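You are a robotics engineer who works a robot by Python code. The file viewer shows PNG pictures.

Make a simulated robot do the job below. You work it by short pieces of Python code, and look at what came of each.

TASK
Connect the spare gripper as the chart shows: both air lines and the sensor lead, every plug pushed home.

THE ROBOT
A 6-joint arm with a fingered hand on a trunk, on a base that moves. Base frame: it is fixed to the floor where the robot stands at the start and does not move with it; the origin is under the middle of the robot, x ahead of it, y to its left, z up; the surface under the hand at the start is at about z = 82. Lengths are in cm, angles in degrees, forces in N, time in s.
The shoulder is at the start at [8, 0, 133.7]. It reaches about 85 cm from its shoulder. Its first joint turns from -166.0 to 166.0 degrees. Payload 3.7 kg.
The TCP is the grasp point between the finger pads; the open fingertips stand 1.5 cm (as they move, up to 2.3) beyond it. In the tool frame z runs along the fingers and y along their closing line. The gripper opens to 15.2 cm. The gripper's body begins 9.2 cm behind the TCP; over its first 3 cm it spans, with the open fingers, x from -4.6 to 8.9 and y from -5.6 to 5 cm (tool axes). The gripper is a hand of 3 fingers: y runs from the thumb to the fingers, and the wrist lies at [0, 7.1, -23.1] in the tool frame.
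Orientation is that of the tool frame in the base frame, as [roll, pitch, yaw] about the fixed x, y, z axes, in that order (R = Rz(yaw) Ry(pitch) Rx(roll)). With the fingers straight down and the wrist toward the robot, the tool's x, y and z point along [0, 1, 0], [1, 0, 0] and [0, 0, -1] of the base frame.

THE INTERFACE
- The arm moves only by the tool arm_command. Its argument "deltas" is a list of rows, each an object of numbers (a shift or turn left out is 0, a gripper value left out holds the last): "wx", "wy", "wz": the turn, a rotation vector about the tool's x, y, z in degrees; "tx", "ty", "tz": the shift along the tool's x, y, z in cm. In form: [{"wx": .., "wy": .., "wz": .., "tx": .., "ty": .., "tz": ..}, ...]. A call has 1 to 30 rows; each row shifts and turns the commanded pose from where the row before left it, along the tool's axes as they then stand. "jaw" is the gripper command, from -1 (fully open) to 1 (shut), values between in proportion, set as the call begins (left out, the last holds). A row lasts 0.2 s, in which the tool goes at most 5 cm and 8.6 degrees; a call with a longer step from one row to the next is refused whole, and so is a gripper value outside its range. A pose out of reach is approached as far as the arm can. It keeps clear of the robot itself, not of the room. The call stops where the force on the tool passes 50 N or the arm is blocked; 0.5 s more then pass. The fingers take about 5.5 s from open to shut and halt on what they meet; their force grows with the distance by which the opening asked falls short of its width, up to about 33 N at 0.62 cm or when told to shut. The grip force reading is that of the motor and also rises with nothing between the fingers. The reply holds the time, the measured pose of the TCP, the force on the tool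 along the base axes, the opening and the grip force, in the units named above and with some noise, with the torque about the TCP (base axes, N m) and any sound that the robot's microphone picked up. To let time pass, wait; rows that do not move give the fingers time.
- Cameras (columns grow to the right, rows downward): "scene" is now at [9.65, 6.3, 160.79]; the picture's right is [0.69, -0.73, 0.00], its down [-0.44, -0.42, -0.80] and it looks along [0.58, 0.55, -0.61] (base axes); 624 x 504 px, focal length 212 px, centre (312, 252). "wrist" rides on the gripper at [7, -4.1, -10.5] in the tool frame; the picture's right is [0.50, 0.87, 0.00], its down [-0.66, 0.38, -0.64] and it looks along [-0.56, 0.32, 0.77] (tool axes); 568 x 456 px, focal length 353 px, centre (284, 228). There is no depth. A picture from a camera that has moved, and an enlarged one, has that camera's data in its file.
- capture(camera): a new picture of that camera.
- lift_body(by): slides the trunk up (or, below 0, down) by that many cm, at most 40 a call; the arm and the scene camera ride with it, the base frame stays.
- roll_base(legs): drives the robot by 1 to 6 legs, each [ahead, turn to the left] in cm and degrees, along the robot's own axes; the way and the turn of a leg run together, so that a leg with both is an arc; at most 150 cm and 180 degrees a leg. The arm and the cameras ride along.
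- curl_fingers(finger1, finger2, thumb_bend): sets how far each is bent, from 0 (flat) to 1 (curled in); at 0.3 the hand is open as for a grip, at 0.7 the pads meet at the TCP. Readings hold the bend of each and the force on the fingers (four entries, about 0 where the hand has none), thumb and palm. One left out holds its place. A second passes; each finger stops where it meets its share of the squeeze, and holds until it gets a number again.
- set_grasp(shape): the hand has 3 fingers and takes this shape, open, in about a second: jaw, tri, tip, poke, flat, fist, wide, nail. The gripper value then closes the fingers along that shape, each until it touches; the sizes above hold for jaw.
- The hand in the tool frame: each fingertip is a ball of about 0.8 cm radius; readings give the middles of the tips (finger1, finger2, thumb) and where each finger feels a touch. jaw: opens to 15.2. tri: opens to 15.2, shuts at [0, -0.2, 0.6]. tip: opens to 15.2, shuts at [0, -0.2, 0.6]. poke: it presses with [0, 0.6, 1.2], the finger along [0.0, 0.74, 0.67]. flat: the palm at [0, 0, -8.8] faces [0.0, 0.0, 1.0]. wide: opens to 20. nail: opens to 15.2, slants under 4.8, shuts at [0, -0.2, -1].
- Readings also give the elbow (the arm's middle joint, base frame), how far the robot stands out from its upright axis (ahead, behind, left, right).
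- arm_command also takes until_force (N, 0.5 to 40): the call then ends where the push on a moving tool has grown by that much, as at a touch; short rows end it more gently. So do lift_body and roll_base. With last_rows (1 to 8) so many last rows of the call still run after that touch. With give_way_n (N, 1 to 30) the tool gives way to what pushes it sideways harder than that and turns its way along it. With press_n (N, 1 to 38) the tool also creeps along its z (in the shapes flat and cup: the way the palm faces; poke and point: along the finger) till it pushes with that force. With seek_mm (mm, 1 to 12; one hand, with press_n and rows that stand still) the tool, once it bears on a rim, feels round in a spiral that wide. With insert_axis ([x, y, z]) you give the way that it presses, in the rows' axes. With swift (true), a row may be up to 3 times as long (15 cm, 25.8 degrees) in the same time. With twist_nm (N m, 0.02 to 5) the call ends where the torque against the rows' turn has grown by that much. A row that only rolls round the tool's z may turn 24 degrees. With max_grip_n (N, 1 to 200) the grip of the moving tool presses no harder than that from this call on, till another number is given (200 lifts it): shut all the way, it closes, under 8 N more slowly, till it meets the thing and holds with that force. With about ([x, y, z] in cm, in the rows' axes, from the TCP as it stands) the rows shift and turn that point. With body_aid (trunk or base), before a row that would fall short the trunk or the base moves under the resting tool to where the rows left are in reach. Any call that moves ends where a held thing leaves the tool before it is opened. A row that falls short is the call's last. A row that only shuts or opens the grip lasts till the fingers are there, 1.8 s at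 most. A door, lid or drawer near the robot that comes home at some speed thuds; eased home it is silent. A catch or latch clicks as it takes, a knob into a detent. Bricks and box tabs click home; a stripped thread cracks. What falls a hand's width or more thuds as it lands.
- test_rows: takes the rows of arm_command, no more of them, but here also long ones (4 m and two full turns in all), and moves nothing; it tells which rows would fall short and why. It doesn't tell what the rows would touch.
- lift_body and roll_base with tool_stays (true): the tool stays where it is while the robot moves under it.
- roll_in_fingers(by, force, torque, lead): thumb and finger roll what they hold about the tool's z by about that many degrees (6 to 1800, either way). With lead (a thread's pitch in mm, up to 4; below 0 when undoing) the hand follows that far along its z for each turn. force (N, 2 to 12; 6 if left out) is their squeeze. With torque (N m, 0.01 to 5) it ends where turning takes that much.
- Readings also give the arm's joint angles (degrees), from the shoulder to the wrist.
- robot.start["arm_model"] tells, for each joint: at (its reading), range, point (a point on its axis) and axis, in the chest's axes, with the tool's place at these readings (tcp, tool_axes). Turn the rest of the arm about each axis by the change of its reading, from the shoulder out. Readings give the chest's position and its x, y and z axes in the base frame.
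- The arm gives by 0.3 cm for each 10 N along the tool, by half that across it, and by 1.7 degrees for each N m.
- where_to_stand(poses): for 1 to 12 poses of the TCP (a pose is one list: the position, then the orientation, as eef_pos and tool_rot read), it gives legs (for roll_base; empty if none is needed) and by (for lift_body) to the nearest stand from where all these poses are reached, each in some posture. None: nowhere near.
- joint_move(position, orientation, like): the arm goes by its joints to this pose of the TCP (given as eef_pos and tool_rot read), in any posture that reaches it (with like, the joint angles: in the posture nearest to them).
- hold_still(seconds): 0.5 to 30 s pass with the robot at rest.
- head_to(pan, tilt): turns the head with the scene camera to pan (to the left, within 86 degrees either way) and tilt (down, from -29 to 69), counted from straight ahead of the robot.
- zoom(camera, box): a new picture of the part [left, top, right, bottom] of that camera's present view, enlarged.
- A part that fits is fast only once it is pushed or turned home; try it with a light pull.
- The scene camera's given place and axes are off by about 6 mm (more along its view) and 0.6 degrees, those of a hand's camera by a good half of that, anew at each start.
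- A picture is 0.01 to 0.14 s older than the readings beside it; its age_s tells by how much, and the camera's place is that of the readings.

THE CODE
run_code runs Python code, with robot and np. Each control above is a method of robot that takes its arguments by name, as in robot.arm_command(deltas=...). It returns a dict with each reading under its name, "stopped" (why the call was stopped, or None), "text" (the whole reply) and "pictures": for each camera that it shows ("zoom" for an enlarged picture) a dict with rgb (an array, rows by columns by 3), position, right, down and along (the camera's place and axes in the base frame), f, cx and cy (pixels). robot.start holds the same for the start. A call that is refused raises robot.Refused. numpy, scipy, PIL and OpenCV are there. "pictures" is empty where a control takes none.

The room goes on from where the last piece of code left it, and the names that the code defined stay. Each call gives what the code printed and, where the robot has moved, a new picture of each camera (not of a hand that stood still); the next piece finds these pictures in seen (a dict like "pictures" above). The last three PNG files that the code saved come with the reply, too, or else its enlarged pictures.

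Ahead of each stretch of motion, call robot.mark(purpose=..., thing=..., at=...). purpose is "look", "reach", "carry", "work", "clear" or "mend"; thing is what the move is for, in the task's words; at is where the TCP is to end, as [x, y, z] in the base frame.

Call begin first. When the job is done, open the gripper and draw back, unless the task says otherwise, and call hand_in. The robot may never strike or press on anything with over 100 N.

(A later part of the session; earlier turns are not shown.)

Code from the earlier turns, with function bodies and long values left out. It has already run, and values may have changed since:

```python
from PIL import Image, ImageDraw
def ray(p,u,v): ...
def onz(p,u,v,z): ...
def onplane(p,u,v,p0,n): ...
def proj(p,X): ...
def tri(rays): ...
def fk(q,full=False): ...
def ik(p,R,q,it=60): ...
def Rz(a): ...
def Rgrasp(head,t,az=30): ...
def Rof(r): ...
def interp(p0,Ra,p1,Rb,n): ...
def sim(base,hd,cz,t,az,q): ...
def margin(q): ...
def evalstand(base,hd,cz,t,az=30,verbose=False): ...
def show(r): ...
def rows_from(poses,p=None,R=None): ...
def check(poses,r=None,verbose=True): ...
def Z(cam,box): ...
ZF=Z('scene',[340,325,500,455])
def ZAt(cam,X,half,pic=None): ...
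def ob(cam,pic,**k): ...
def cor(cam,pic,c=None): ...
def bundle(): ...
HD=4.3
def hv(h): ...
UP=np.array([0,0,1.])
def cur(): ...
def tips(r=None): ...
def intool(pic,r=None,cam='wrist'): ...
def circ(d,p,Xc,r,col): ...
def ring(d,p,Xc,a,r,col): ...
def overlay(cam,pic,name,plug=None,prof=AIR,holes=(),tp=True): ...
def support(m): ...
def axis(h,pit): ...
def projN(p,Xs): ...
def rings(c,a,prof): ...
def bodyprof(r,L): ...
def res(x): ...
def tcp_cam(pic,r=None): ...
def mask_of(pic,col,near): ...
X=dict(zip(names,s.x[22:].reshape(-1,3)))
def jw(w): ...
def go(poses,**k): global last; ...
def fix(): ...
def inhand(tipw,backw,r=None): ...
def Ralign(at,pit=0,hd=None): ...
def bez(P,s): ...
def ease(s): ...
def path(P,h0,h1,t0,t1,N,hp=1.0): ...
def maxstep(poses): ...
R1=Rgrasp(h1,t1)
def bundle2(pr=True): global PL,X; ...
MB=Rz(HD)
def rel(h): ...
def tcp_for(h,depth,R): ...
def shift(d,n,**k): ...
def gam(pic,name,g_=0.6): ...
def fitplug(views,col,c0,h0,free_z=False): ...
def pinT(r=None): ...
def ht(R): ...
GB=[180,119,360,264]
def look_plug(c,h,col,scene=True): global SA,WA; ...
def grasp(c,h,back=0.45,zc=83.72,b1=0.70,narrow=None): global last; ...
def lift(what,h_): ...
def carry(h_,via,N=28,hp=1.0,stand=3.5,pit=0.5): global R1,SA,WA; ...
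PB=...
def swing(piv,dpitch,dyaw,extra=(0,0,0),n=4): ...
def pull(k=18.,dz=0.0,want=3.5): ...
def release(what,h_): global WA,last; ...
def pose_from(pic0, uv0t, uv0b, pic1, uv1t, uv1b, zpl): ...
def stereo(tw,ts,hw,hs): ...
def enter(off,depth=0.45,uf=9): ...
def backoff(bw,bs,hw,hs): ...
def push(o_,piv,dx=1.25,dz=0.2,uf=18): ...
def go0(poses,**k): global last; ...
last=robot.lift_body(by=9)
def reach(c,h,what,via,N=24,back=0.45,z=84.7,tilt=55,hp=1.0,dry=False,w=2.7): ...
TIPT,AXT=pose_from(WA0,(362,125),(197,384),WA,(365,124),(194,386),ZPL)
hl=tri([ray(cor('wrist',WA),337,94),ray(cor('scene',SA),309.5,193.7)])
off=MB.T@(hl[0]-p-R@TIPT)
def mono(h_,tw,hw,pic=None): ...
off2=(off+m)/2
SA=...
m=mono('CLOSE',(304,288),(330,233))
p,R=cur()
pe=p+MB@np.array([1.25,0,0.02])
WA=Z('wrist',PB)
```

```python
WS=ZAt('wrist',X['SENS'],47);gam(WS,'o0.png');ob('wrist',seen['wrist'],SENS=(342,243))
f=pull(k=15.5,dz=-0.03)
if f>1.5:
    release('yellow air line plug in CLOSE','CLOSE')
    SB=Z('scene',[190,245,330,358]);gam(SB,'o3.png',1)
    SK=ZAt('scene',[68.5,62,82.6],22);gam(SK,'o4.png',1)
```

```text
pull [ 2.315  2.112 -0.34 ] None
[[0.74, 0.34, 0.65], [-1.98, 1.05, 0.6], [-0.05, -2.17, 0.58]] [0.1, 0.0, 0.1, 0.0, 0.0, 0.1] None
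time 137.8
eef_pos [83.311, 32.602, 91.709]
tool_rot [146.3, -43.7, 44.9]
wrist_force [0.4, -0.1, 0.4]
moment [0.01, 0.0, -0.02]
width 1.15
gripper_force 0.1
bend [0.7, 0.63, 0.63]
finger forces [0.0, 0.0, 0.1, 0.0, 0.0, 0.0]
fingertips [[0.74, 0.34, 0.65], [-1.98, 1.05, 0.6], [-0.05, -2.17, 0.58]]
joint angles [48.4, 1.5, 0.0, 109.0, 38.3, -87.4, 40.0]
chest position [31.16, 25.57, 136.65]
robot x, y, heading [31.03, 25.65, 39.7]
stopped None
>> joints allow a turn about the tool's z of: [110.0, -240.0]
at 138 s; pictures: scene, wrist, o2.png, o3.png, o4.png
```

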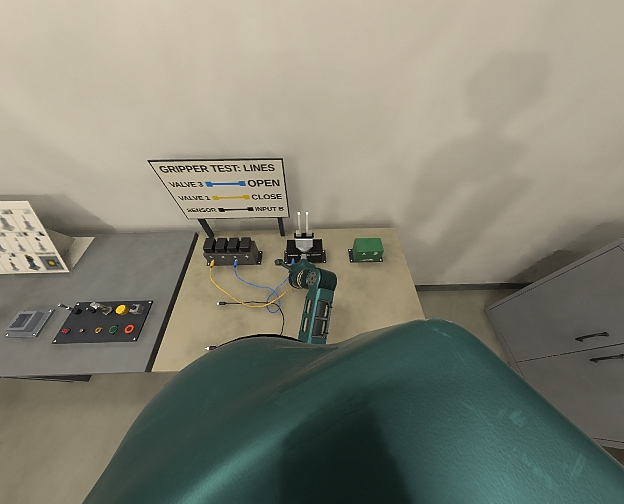

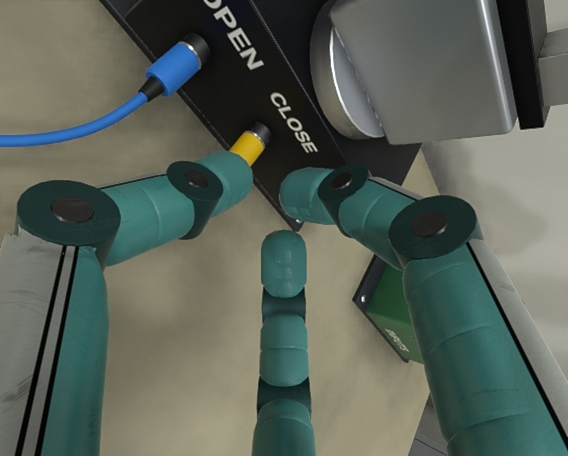

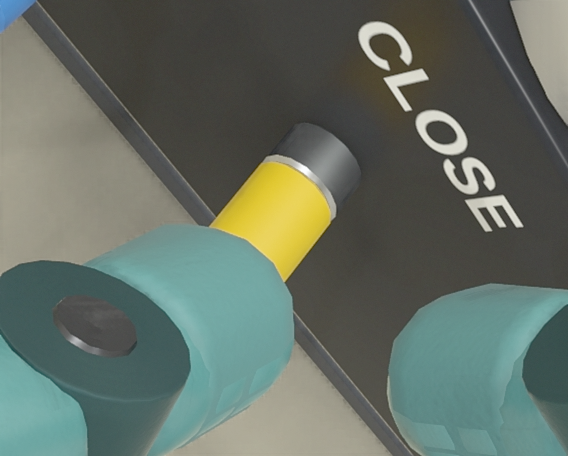

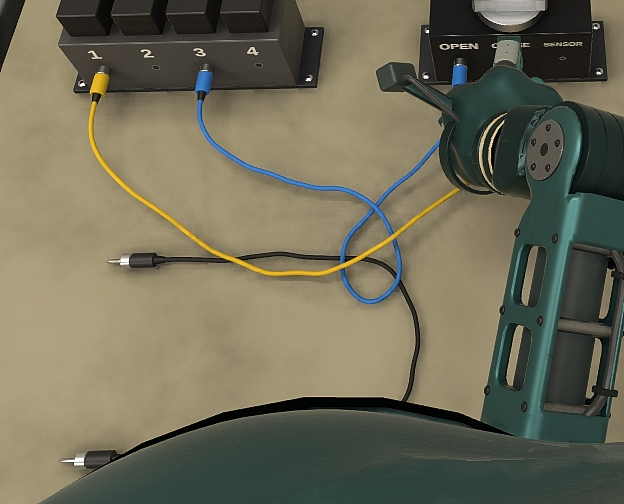

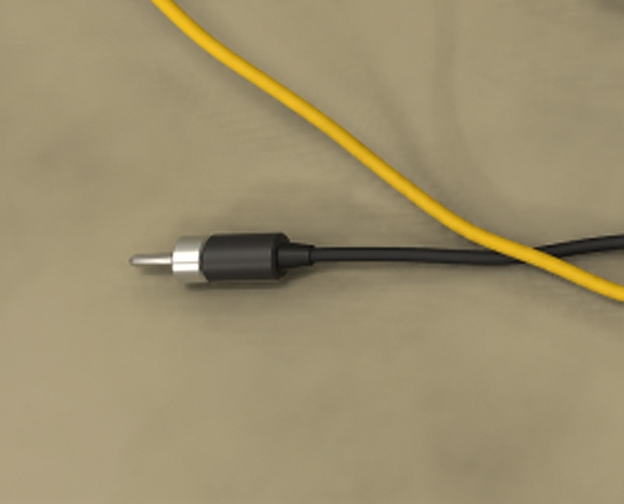

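```python
cs=cor('scene',SK)
K={n:onz(cs,*uv,82.65) for n,uv in dict(back=(313,255),rear=(282,256.5),front=(205,258.5),collar=(178,259.5),tip=(130,261)).items()}
for n in K: print(n,K[n],np.linalg.norm(K[n]-K['back']))
d=K['tip']-K['back'];h=np.degrees(np.arctan2(d[1],d[0]));print(h)
def sidedist(p,uv,q,a):
    o,dr=ray(p,*uv);n=np.cross(dr,a);return (q-o)@n/np.linalg.norm(n)
print('dia',sidedist(cs,(245,234),K['back'],hv(h))-sidedist(cs,(245,280),K['back'],hv(h)))
cf=cor('scene',ZF);print('dia F',sidedist(cf,(232,218),K['back'],hv(h))-sidedist(cf,(246,211),K['back'],hv(h)))
Image.fromarray(np.array(ZF['rgb'])[160:260,190:290].astype('uint8')).resize((700,700),Image.BICUBIC).save('o1.png')
SK2=ZAt('scene',K['front'],10);gam(SK2,'o2.png',0.7)
c=(K['rear']+K['front'])/2
reach(c,h,'sensor lead plug',[(72,40,95)],N=22,dry=True)
```

```text
back [69.12  62.028 82.65 ] 0.0
rear [69.039 62.872 82.65 ] 0.8484215381299709
front [68.885 64.982 82.65 ] 2.9636382010838203
collar [68.823 65.719 82.65 ] 3.7030873387854384
tip [68.72 67.03 82.65] 5.018706923986752
94.57740591168859
dia -1.2395930938898103
dia F 1.3755144252010494
(np.float64(5.31432940900655), np.float64(2.52094192399651)) every row is in reach
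fingertips at the last pose, as now bent (base frame): [[68.9, 64.3, 85.1], [70.9, 63.4, 83.6], [67.1, 63.1, 83.6]]
[82.454 33.204 91.95 ] [ 48.   1. 110.  39. -89.  39.] 0.0
[81.454 34.019 92.209] [ 48.  -0. 112.  40. -91.  37.] 0.0
[80.351 35.068 92.464] [ 48.  -1. 114.  42. -94.  35.] 0.0
[79.185 36.363 92.692] [ 48.  -2. 115.  43. -96.  33.] 0.0
[77.996 37.907 92.873] [ 47.  -3. 116.  44. -99.  31.] 0.0
[76.815 39.688 92.992] [  46.   -4.  117.   45. -101.   29.] 0.0
[75.674 41.68  93.035] [  44.   -4.  117.   45. -102.   27.] 0.0
[74.597 43.843 92.994] [  41.   -4.  117.   46. -104.   25.] 0.0
[73.603 46.128 92.863] [  38.   -4.  117.   47. -105.   23.] 0.0
[72.705 48.474 92.644] [  35.   -3.  115.   47. -106.   22.] 0.0
[71.913 50.814 92.339] [  32.   -2.  113.   47. -107.   19.] 0.0
[71.23  53.084 91.956] [  29.    0.  110.   47. -107.   17.] 0.0
[70.655 55.218 91.505] [  26.    2.  107.   47. -108.   14.] 0.0
[70.185 57.16  90.999] [  24.    4.  103.   47. -109.   11.] 0.0
[69.812 58.863 90.454] [  21.    7.   99.   47. -109.    8.] 0.0
[69.527 60.295 89.885] [  20.    9.   94.   47. -110.    4.] 0.0
[69.318 61.44  89.309] [  19.   12.   89.   46. -111.   -0.] 0.0
[69.173 62.301 88.743] [  18.   14.   84.   45. -112.   -5.] 0.0
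[69.081 62.894 88.203] [  17.   17.   80.   44. -112.   -9.] 0.0
[69.028 63.256 87.707] [  17.   19.   75.   43. -113.  -13.] 0.0
[69.004 63.432 87.267] [  17.   21.   71.   42. -113.  -17.] 0.0
[68.998 63.478 86.9  ] [  17.   22.   68.   40. -113.  -20.] 0.0
[68.998 63.478 86.1  ] [  17.   23.   66.   40. -112.  -21.] 0.0
[68.998 63.478 85.4  ] [  17.   23.   64.   39. -110.  -23.] 0.0
[68.998 63.478 84.95 ] [  17.   23.   62.   39. -109.  -23.] 0.01
[68.998 63.478 84.7  ] [  17.   23.   62.   39. -109.  -24.] 0.0
at 138 s; pictures: scene, wrist, o1.png, o2.png
```

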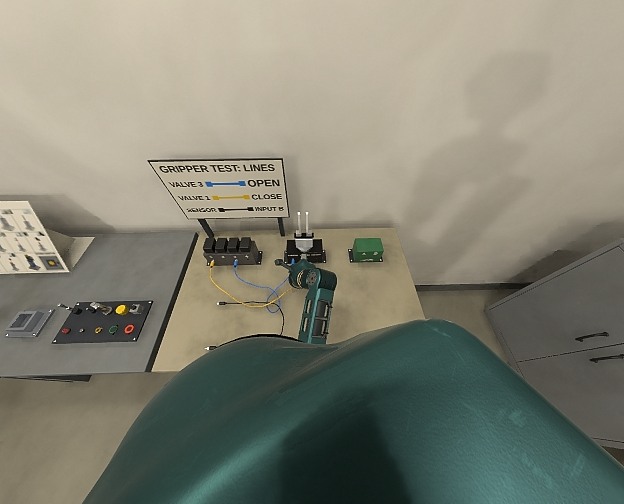

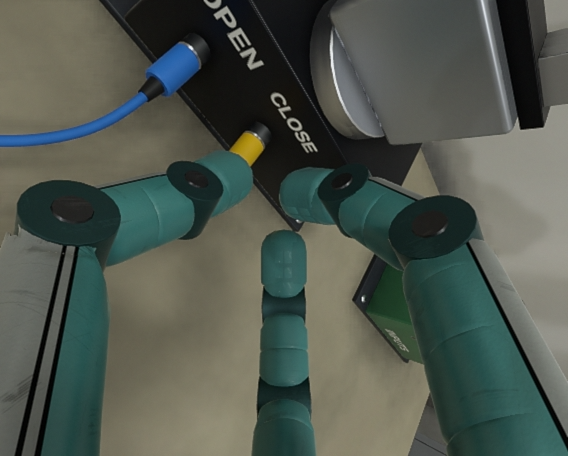

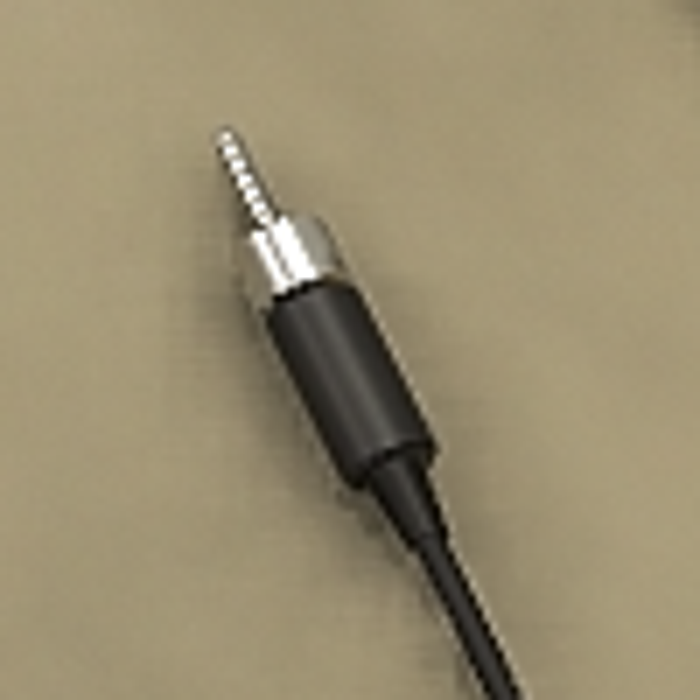

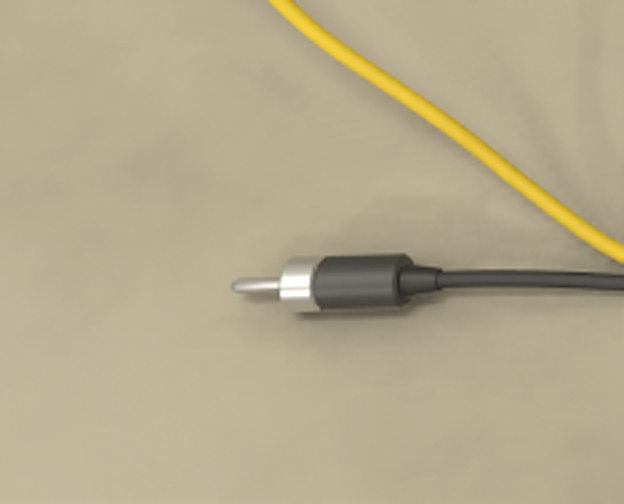

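```python
ZK=82.71
robot.mark(purpose='reach',thing='sensor lead plug',at=[69.0,63.5,83.9])
last=robot.lift_body(by=4);fix()
SK=ZAt('scene',[68.5,62,82.6],22);cs=cor('scene',SK)
KP=[(-1.9,0.2),(-1.0,0.61),(1.0,0.61),(1.8,0.63),(2.95,0.175),(3.12,0.06)]
c=np.array([c[0]-0.02,c[1]-0.03,ZK]);overlay('scene',SK,'o2.png',(c,hv(h)),KP,tp=False)
if reach(c,h,'sensor lead plug',[(72,42,96)],N=21,z=84.8):
    WA=Z('wrist',GB);overlay('wrist',WA,'o1.png',(c,hv(h)),KP);gam(WA,'o3.png',0.7)
```

```text
(np.float64(5.573649774937351), np.float64(2.639814728404844)) every row is in reach
fingertips at the last pose, as now bent (base frame): [[68.8, 64.4, 85.2], [70.8, 63.4, 83.6], [67.0, 63.1, 83.6]]
time 144.1
eef_pos [68.853, 63.538, 84.908]
tool_rot [144.4, -45.0, 140.0]
wrist_force [0.5, -0.5, 0.0]
moment [0.01, 0.02, -0.01]
width 2.57
gripper_force 0.1
bend [0.63, 0.63, 0.63]
finger forces [0.0, 0.0, 0.0, 0.0, 0.0, 0.0]
fingertips [[1.87, 1.09, 0.59], [-1.95, 1.12, 0.69], [-0.05, -2.17, 0.58]]
joint angles [16.8, 25.7, 0.0, 48.9, 37.0, -100.9, -30.7]
chest position [31.16, 25.57, 140.7]
robot x, y, heading [31.03, 25.64, 39.7]
stopped None
>> joints allow a turn about the tool's z of: [40.0, -140.0]
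[[68.714 65.26  86.34 ]
 [70.802 63.616 83.593]
 [67.023 63.211 83.646]]
at 144 s; pictures: scene, wrist, o2.png, o1.png, o3.png
```

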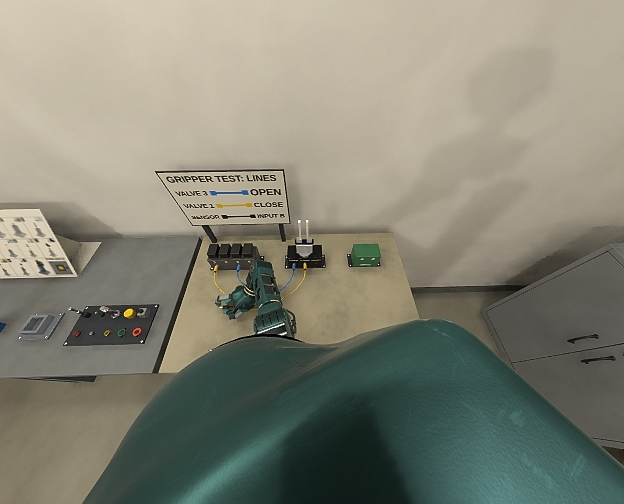

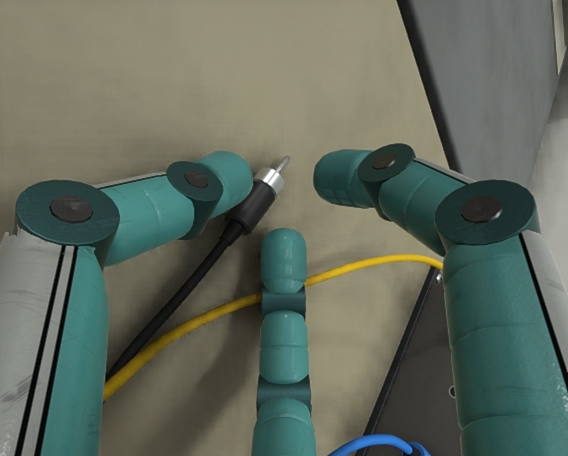

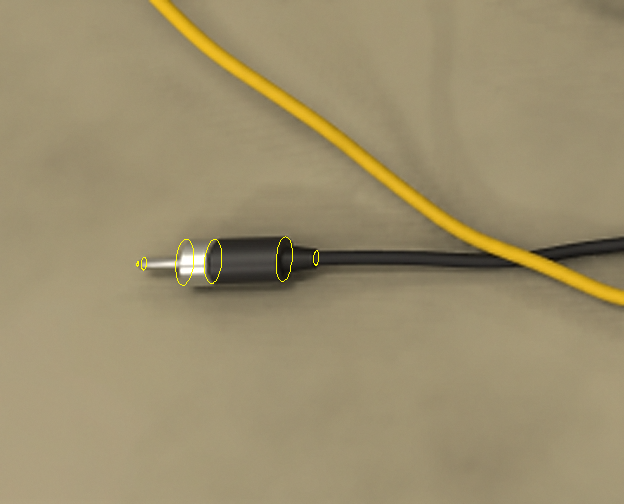

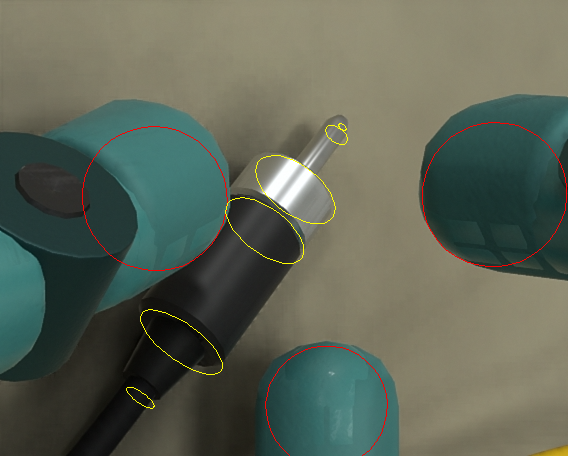

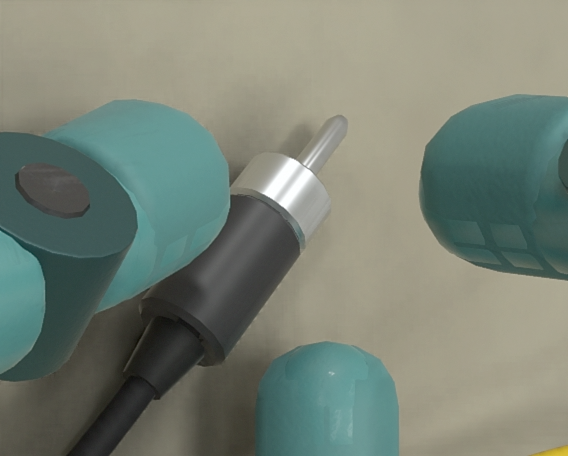

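```python
cw=cor('wrist',WA);a_=onz(cw,143,389,ZK);b_=onz(cw,335,128,ZK);h2=np.degrees(np.arctan2(*(b_-a_)[1::-1]));c2=a_+1.85*hv(h2);print(c2,h2,np.linalg.norm(b_-a_),Rz(h2).T@(c2-cur()[0]))
grasp(c2,h2,zc=83.62,narrow=2.2,b1=0.705)
WA0=Z('wrist',GB);gam(WA0,'o1.png',0.7)
ff=last['finger forces']
if ff[1]>20 and ff[4]>20 and ff[0]<3:
    robot.mark(purpose='carry',thing='sensor lead plug to SENSOR',at=[float(x) for x in X['SENS']-6.8*hv(HD)+UP*1.2])
    p,R=cur();go([(p+UP*z-hv(HD)*b_,R) for z,b_ in ((0.4,0),(1.0,0.1),(1.7,0.4),(2.4,0.9),(3.0,1.6))]);show(last)
WA=Z('wrist',GB);SA=ZAt('scene',tips()[1:].mean(0),20);gam(WA,'o2.png',0.7);gam(SA,'o3.png',1)
```

```text
[68.875 63.945 82.71 ] 95.10813391473728 4.793113489145736 [ 0.403 -0.058 -2.198]
down [0.3, -0.1, 5.1] [0.0, 0.0, 0.0, 0.0, 1.5, 0.0] [82.854 82.976] [ 0.433 -0.139 -1.322]
shut [1.14, -0.54, 7.85] [31.3, 28.7, 0.1, 0.1, 33.3, 0.0] [[-0.03, 0.01, -0.12], [-1.01, 0.59, 0.53], [-0.08, -1.08, 0.43]]
time 147.5
eef_pos [69.064, 63.448, 83.917]
tool_rot [143.9, -45.0, 140.4]
wrist_force [1.3, 0.1, 7.2]
moment [-0.02, -0.05, -0.03]
width 0.07
gripper_force 35.9
bend [0.69, 0.68, 0.68]
finger forces [0.0, 35.2, 0.0, 0.0, 36.7, 0.0]
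fingertips [[0.73, 0.45, 0.61], [-1.01, 0.59, 0.53], [0.01, -0.9, 0.38]]
joint angles [16.8, 27.5, 0.0, 43.1, 36.7, -97.6, -33.3]
chest position [31.03, 25.68, 140.7]
robot x, y, heading [31.03, 25.64, 39.7]
stopped None
>> mean force: [1.37, -0.45, 8.46]
>> touch: [-, [-1.01, 0.13, 0.9], [-0.39, -0.82, 0.8]]
[[69.003 64.437 84.272]
 [70.073 63.637 83.146]
 [68.282 63.442 83.332]]
time 148.9
eef_pos [67.361, 63.215, 86.537]
tool_rot [144.5, -44.9, 139.9]
wrist_force [0.2, 0.1, 0.0]
moment [0.0, -0.02, -0.02]
width 0.05
gripper_force 31.9
bend [0.7, 0.68, 0.68]
finger forces [0.0, 31.3, 0.0, 0.0, 32.9, 0.0]
fingertips [[0.73, 0.45, 0.61], [-1.01, 0.59, 0.53], [0.01, -0.9, 0.38]]
joint angles [16.1, 20.7, 0.0, 61.2, 38.3, -106.3, -25.4]
chest position [31.17, 25.66, 140.73]
robot x, y, heading [31.03, 25.64, 39.7]
stopped None
>> touch: [-, [-0.98, 0.17, 0.8], [-0.43, -0.77, 0.82]]
>> joints allow a turn about the tool's z of: [190.0, -150.0]
at 149 s; pictures: scene, wrist, o1.png, o2.png, o3.png
```

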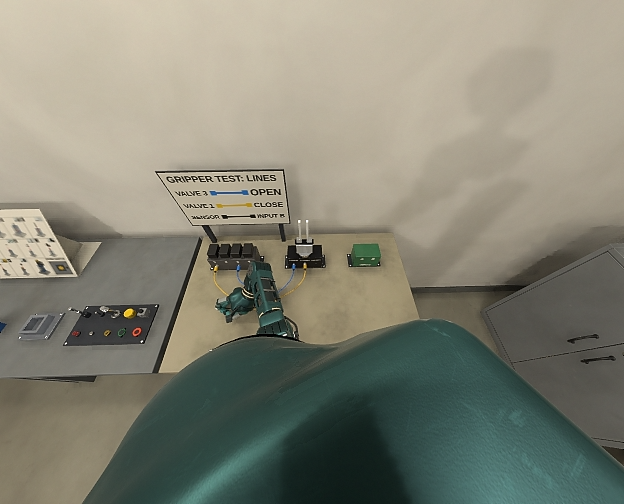

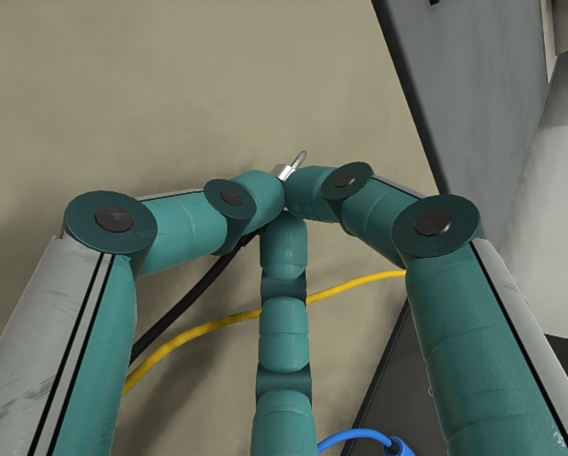

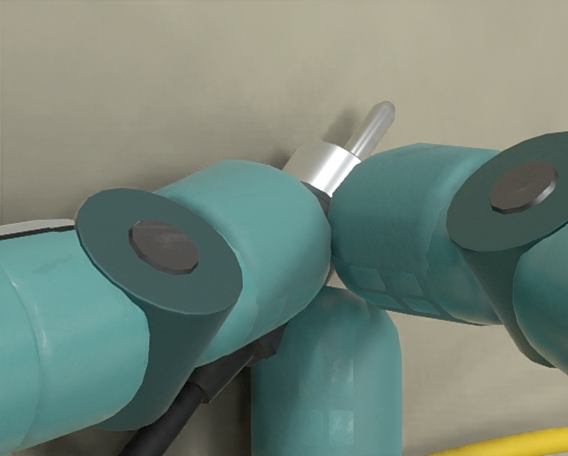

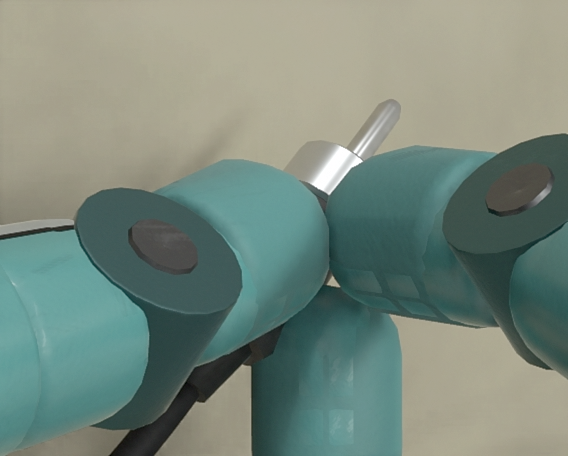

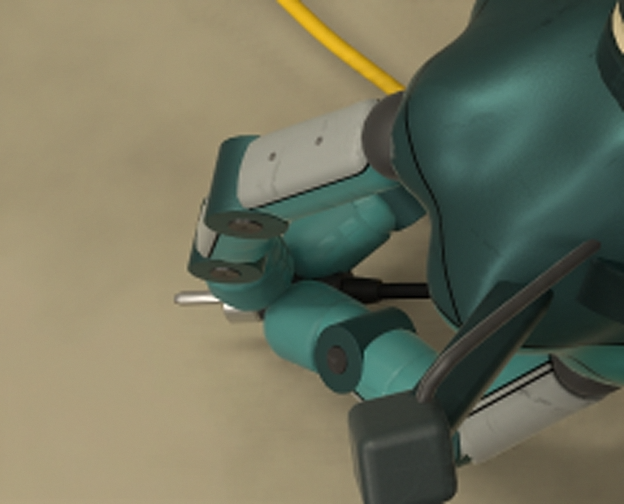

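```python
TIPT,AXT=pose_from(WA0,(383,114),(196,393),WA,(388,112),(194,392),ZK);print(TIPT,AXT,Ralign(AXT))
cw=cor('wrist',WA);cs=cor('scene',SA);t_=tri([ray(cw,388,112),ray(cs,181,299)]);b_=tri([ray(cw,194,392),ray(cs,380,291)]);T2,A2=inhand(t_[0],b_[0]);print(T2,A2,Ralign(A2),t_[1],b_[1])
print('f1 behind collar face',(TIPT-np.array(last['fingertips'][0]))@AXT-1.15)
bundle2(False);print(X['SENS'],X['B'])
carry('SENS',[(57,62,89),(56,40,93),(66,24,91),(76,27,88.5)],N=30,hp=1.3,pit=-0.5)
```

```text
len 4.764142292645045
len 4.78622650931105 [67.005 66.581 85.381]
[0.911 0.428 3.432] [0.529 0.269 0.805] [ 2.494 53.664]
[0.728 0.566 3.903] [0.432 0.28  0.857] [ 5.831 59.049] [np.float64(0.023703446396704082), np.float64(0.02370344639669055)] [np.float64(0.051639316391452084), np.float64(0.05163931639143966)]
f1 behind collar face 1.212075148583231
[88.978 28.223 86.556] [90.808  3.685 86.563]
[82.147 27.729 87.812] (np.float64(4.228939713900948), np.float64(2.723254724183815)) would fall short: row 15 (row 15: joint 5 at its end (1 is at the shoulder); short by 1.0 cm and 1.0 degrees; another posture of the arm reaches the last pose; with body_aid the robot looks for a place from which the rows are in reach)
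fingertips at the last pose, as now bent (base frame): [[83.1, 27.8, 88.1], [82.2, 26.8, 86.9], [82.1, 28.6, 87.1]]
[66.445 63.036 86.767] [  16.   17.   66.   40. -106.  -22.] 0.0
[65.453 62.663 87.046] [  16.   14.   73.   41. -107.  -18.] 0.0
[64.432 62.044 87.369] [  16.   10.   79.   42. -106.  -14.] 0.0
[63.431 61.139 87.732] [  16.    6.   85.   43. -106.  -11.] 0.0
[62.497 59.924 88.124] [  17.    2.   91.   44. -106.   -8.] 0.0
[61.675 58.392 88.533] [  19.   -3.   97.   44. -106.   -5.] 0.0
[61.004 56.552 88.944] [  21.   -7.  102.   45. -105.   -3.] 0.0
[60.52  54.434 89.343] [  25.  -10.  106.   45. -106.   -3.] 0.0
[60.25  52.083 89.713] [  30.  -14.  110.   45. -106.   -3.] 0.0
[60.214 49.557 90.04 ] [  36.  -16.  113.   44. -108.   -4.] 0.0
[60.421 46.922 90.311] [  43.  -18.  115.   44. -110.   -6.] 0.0
[60.873 44.252 90.515] [  50.  -19.  116.   44. -112.   -8.] 0.0
[61.562 41.621 90.646] [  57.  -19.  116.   43. -114.  -10.] 0.0
[62.472 39.099 90.702] [  63.  -18.  116.   43. -115.  -11.] 0.49
[63.578 36.748 90.683] [  68.  -17.  115.   43. -115.  -11.] 0.85
[64.851 34.622 90.594] [  71.  -15.  113.   43. -115.  -11.] 0.68
[66.257 32.759 90.443] [  73.  -14.  112.   43. -115.   -9.] 0.01
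[67.757 31.184 90.241] [  74.  -12.  110.   44. -113.   -7.] 0.0
[69.314 29.905 90.001] [  74.  -10.  108.   44. -110.   -4.] 0.0
[70.89  28.915 89.735] [  73.   -9.  106.   44. -107.   -2.] 0.0
[72.45  28.194 89.456] [  72.   -8.  104.   45. -104.    1.] 0.0
[73.962 27.713 89.178] [  70.   -6.  103.   45. -101.    4.] 0.0
[75.398 27.432 88.912] [ 68.  -5. 101.  45. -97.   7.] 0.0
[76.738 27.308 88.665] [ 67.  -4.  99.  44. -94.  10.] 0.0
[77.963 27.297 88.445] [ 65.  -3.  98.  44. -91.  12.] 0.0
[79.064 27.358 88.256] [ 63.  -2.  96.  44. -88.  14.] 0.0
[80.033 27.456 88.1  ] [ 61.  -1.  95.  44. -86.  16.] 0.0
[80.868 27.562 87.975] [ 60.  -1.  94.  43. -84.  18.] 0.0
[81.572 27.656 87.88 ] [ 59.   0.  93.  43. -82.  19.] 0.0
[82.147 27.729 87.812] [ 58.   1.  92.  43. -81.  20.] 0.01
at 149 s; pictures: scene, wrist
```

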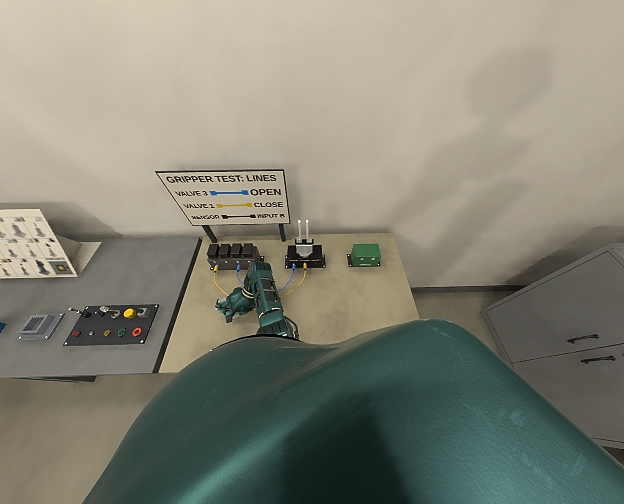

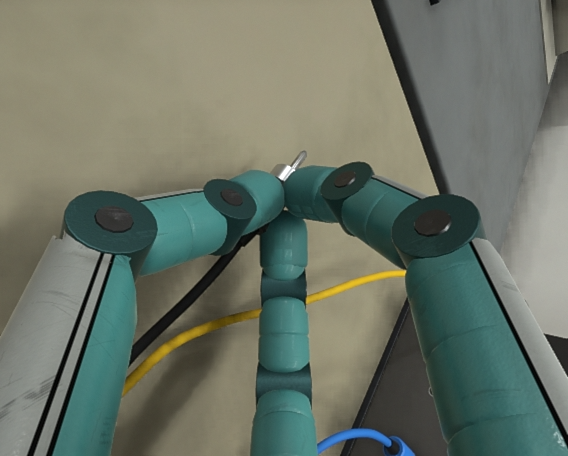

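```python
carry('SENS',[(57,62,88.5),(57,40,90),(67,24,89),(76,27,88)],N=30,hp=1.8,pit=-0.5)
SB=Z('scene',[200,245,340,358]);gam(WA,'o1.png',0.6);gam(SA,'o2.png',0.8);gam(SB,'o3.png',1)
```

```text
[82.147 27.729 87.812] (np.float64(4.922955551896197), np.float64(2.731255571089398)) every row is in reach
fingertips at the last pose, as now bent (base frame): [[83.1, 27.8, 88.2], [82.3, 26.8, 86.9], [82.1, 28.6, 87.2]]
time 155.4
eef_pos [82.132, 27.845, 87.671]
tool_rot [146.5, -44.2, 46.1]
wrist_force [0.4, 0.2, 0.5]
moment [-0.03, -0.02, 0.02]
width 0.04
gripper_force 31.3
bend [0.7, 0.68, 0.68]
finger forces [0.1, 31.3, 0.0, 0.1, 31.2, 0.0]
fingertips [[0.73, 0.45, 0.61], [-1.01, 0.59, 0.53], [0.01, -0.9, 0.38]]
joint angles [58.6, 0.9, 0.0, 91.6, 43.2, -81.0, 19.6]
chest position [31.13, 25.65, 140.62]
robot x, y, heading [31.03, 25.64, 39.7]
stopped None
>> touch: [-, [-1.05, 0.1, 0.89], [-0.39, -0.77, 0.97]]
>> joints allow a turn about the tool's z of: [120.0, -210.0]
[ 3.503 -0.114  0.133]
at 155 s; pictures: scene, wrist, o1.png, o2.png, o3.png
```

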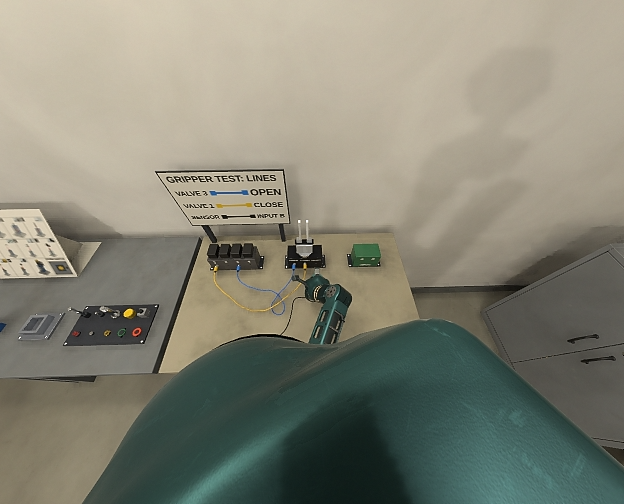

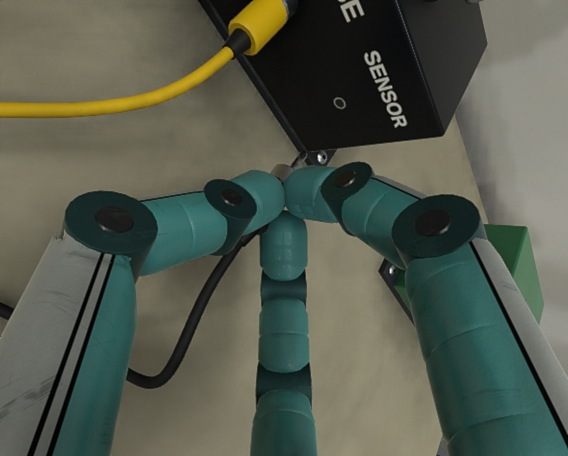

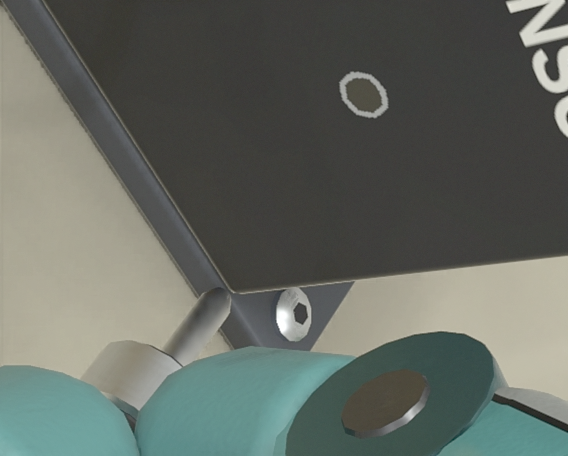

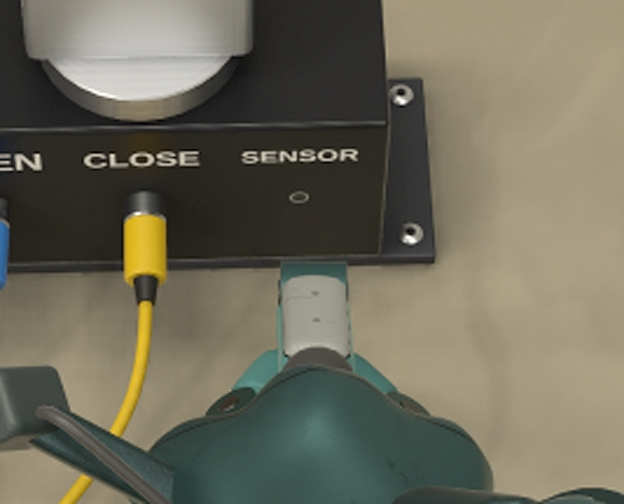

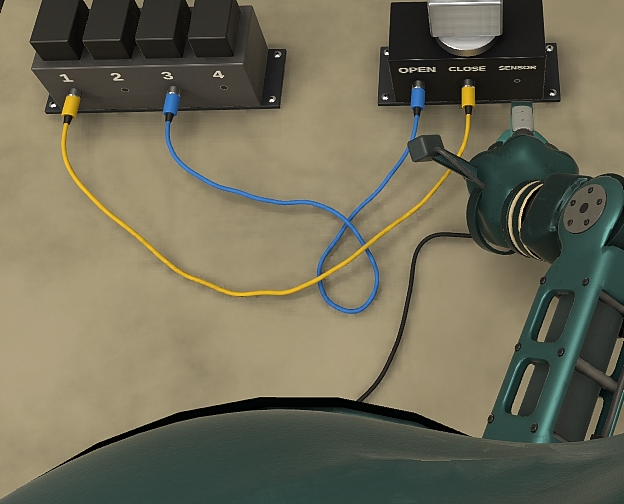

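```python
ob('wrist',WA,SENS=(364,95));ob('scene',SA,SENS=(299,197.5))
hl=tri([ray(cor('wrist',WA),364,95),ray(cor('scene',SA),299,197.5)]);p,R=cur();off=MB.T@(hl[0]-p-R@TIPT);print(hl,off,proj(cor('wrist',WA),p+R@TIPT),last['raw'])
m=mono('SENS',(215,303),(364,95));print(m)
off2=(off+m)/2
if np.abs(off-m).max()<0.25:
    robot.mark(purpose='work',thing='sensor lead plug into SENSOR',at=[float(x) for x in tcp_for('SENS',1.15,R1)])
    shift(off2-np.array([0.55,0,0]),6,until_force=4);show(last);print(rel('SENS'),last['raw'])
    PB=[250,110,345,186];WA=Z('wrist',PB);gam(WA,'o1.png',0.5)
```

```text
(array([89.114, 28.209, 86.3  ]), [np.float64(0.008277647757662722), np.float64(0.008277647757664215)]) [ 3.637 -0.138 -0.123] [216.052 301.639] [82.1, 27.78, 87.74]
[ 3.479 -0.026  0.04 ]
time 157.1
eef_pos [85.202, 28.095, 87.671]
tool_rot [146.5, -44.2, 46.1]
wrist_force [0.5, 0.8, -0.1]
moment [-0.01, -0.01, -0.04]
width 0.04
gripper_force 31.7
bend [0.7, 0.68, 0.68]
finger forces [0.0, 31.4, 0.1, 0.0, 31.2, 0.1]
fingertips [[0.73, 0.45, 0.61], [-1.01, 0.59, 0.53], [0.01, -0.9, 0.38]]
joint angles [56.4, 5.7, 0.0, 85.9, 43.0, -78.8, 20.6]
chest position [31.12, 25.65, 140.62]
robot x, y, heading [31.03, 25.64, 39.7]
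stopped None
>> touch: [-, [-0.96, 0.07, 0.95], [-0.43, -0.76, 0.96]]
>> joints allow a turn about the tool's z of: [120.0, -210.0]
[ 0.423 -0.133  0.133] [85.28, 27.93, 87.72]
at 157 s; pictures: scene, wrist, o1.png
```

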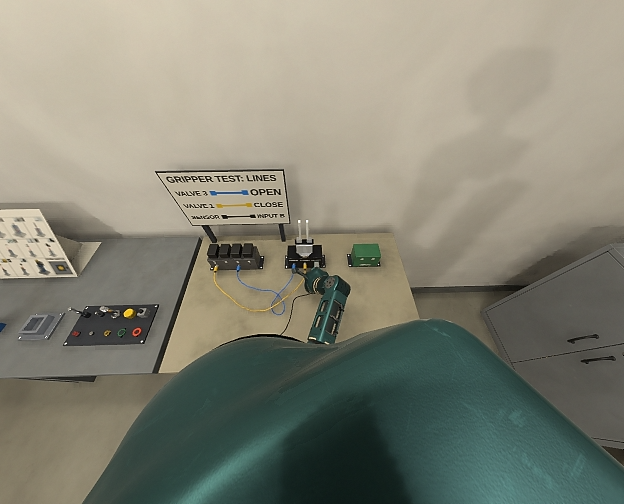

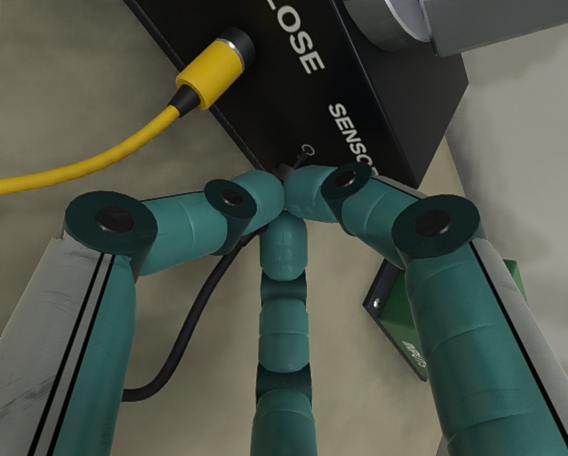

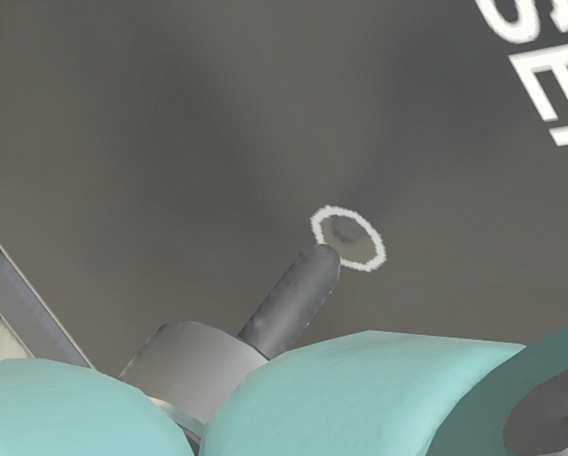

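```python
ob('wrist',WA,SENS=(348,239))
m=mono('SENS',(317,268),(348,239));print(m)
if np.abs(m[1:]).max()<0.2:
    enter(m*np.array([1,0.8,0.8]),depth=0.5,uf=7);print(rel('SENS'),last['raw'])
    WA=Z('wrist',PB);gam(WA,'o1.png',0.5);WG=Z('wrist',GB);gam(WG,'o3.png')
```

```text
[ 0.363 -0.058  0.028]
time 158.7
eef_pos [85.857, 28.076, 87.629]
tool_rot [146.6, -44.3, 46.3]
wrist_force [-4.0, 1.2, 1.4]
moment [0.01, 0.03, 0.02]
width 0.05
gripper_force 31.5
bend [0.7, 0.68, 0.68]
finger forces [0.0, 30.6, 0.0, 0.1, 32.2, 0.0]
fingertips [[0.73, 0.45, 0.61], [-1.01, 0.59, 0.53], [0.01, -0.9, 0.38]]
joint angles [56.2, 7.0, 0.0, 84.2, 43.0, -78.5, 20.4]
chest position [31.08, 25.67, 140.69]
robot x, y, heading [31.03, 25.64, 39.7]
stopped None
>> mean force: [-3.77, 0.86, 0.5]
>> touch: [-, [-1.03, 0.08, 0.89], [-0.42, -0.81, 0.88]]
>> joints allow a turn about the tool's z of: [120.0, -210.0]
[-0.229 -0.084  0.173] [85.94, 28.04, 87.73]
at 159 s; pictures: scene, wrist, o1.png, o3.png
```

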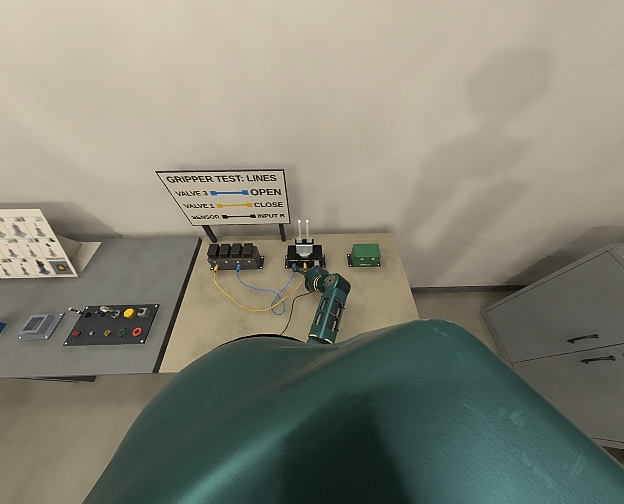

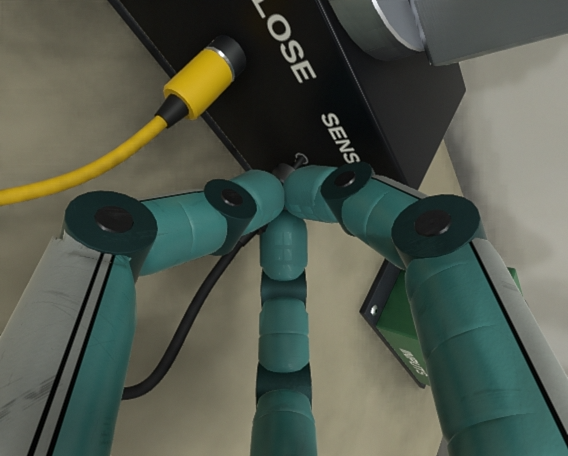

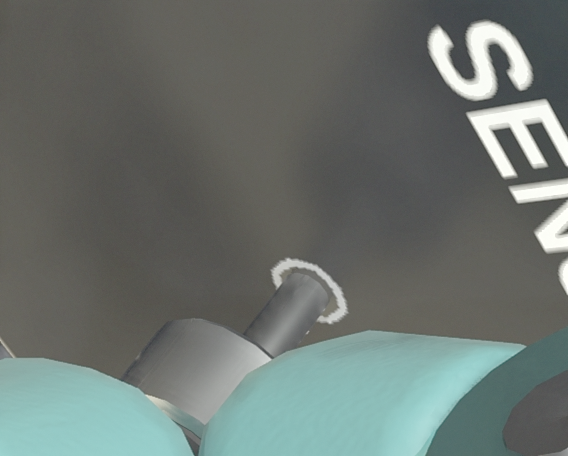

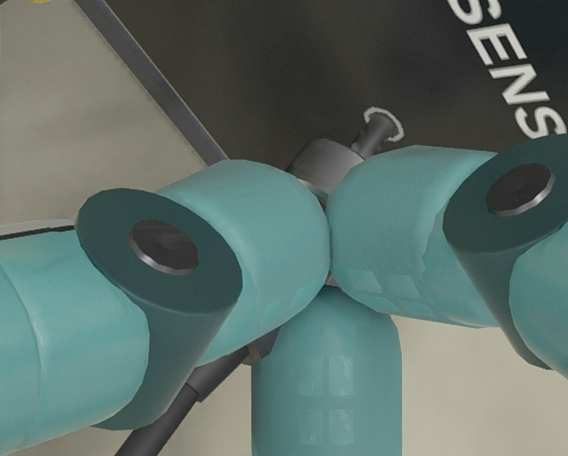

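```python
p,R=cur();lat=MB@np.array([0,0.06,0.08]);pe=p+lat+1.45*hv(HD)
go([(p+lat+0.1*hv(HD),R)]+interp(p+lat+0.1*hv(HD),R,pe,R,8)+[(pe,R)]*2,until_force=16);show(last);print(ht(cur()[1]),rel('SENS'))
WA=Z('wrist',PB);gam(WA,'o1.png',0.5)
```

```text
time 161.0
eef_pos [86.781, 28.18, 87.772]
tool_rot [147.3, -43.8, 45.6]
wrist_force [-13.2, -2.9, 2.5]
moment [-0.03, 0.19, -0.04]
width 0.05
gripper_force 33.0
bend [0.7, 0.68, 0.68]
finger forces [0.0, 33.8, 0.0, 0.2, 32.3, 0.0]
fingertips [[0.73, 0.45, 0.61], [-1.1, 0.57, 0.54], [0.01, -0.9, 0.38]]
joint angles [55.2, 9.0, 0.0, 81.9, 42.6, -78.0, 21.5]
chest position [30.91, 25.61, 140.68]
robot x, y, heading [31.03, 25.64, 39.7]
stopped None
>> mean force: [-13.44, -2.77, 2.09]
>> touch: [-, [-0.96, 0.09, 0.92], [-0.39, -0.77, 0.85]]
>> joints allow a turn about the tool's z of: [120.0, -210.0]
>> heard: snap
(np.float64(2.7529308080871924), np.float64(52.60049229733683)) [-1.143 -0.107  0.072]
at 161 s; pictures: scene, wrist, o1.png
```

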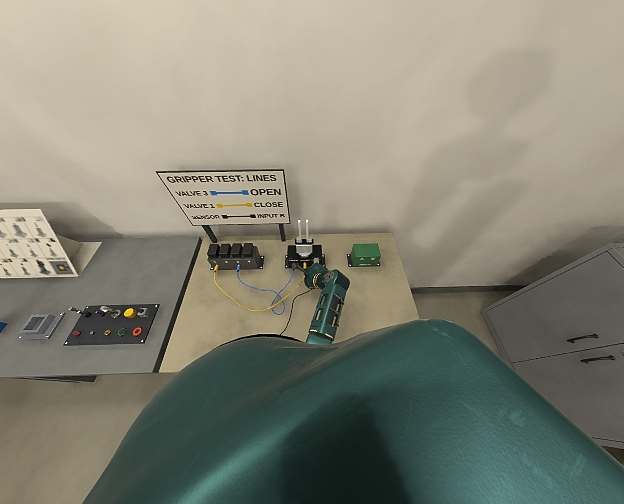

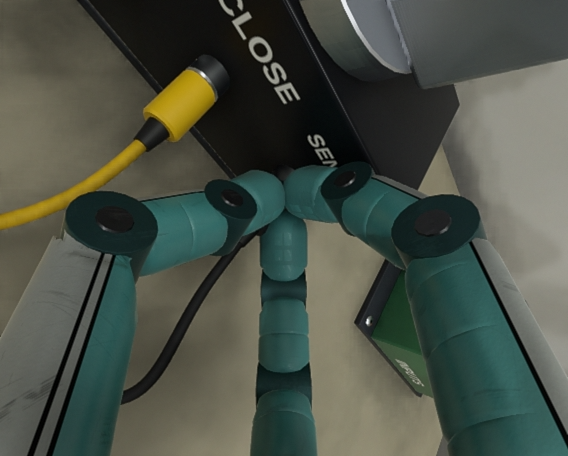

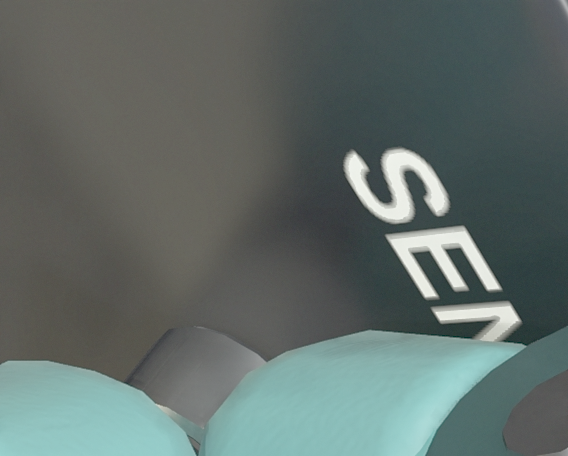

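```python
f=pull(k=16,dz=-0.02,want=3.2);WA=Z('wrist',PB);gam(WA,'o1.png',0.5)
if f>1.5:
    release('sensor lead plug in SENSOR','SENS')
    robot.mark(purpose='look',thing='second sensor lead plug',at=last['eef_pos'])
    last=robot.head_to(pan=45,tilt=56);fix()
    SK=ZAt('scene',[54,57,82.6],50);gam(SK,'o3.png',1)
```

```text
pull [2.859 0.818 1.29 ] None
[[0.64, 0.39, 0.63], [-1.9, 1.11, 0.61], [0.03, -2.26, 0.56]] [0.0, 0.0, 0.1, 0.0, 0.0, 0.0] None
time 164.8
eef_pos [83.762, 27.882, 91.859]
tool_rot [146.6, -44.3, 46.0]
wrist_force [0.3, 0.6, 0.1]
moment [-0.01, 0.01, 0.03]
width 1.17
gripper_force 0.1
bend [0.7, 0.63, 0.63]
finger forces [0.1, 0.0, 0.1, 0.1, 0.0, 0.1]
fingertips [[0.64, 0.39, 0.63], [-1.9, 1.11, 0.61], [0.03, -2.26, 0.56]]
joint angles [57.4, 3.3, 0.0, 98.0, 42.3, -86.6, 26.5]
chest position [31.16, 25.74, 140.7]
robot x, y, heading [31.03, 25.65, 39.7]
stopped None
>> joints allow a turn about the tool's z of: [120.0, -210.0]
at 167 s; pictures: scene, wrist, o1.png, o2.png, o3.png
```

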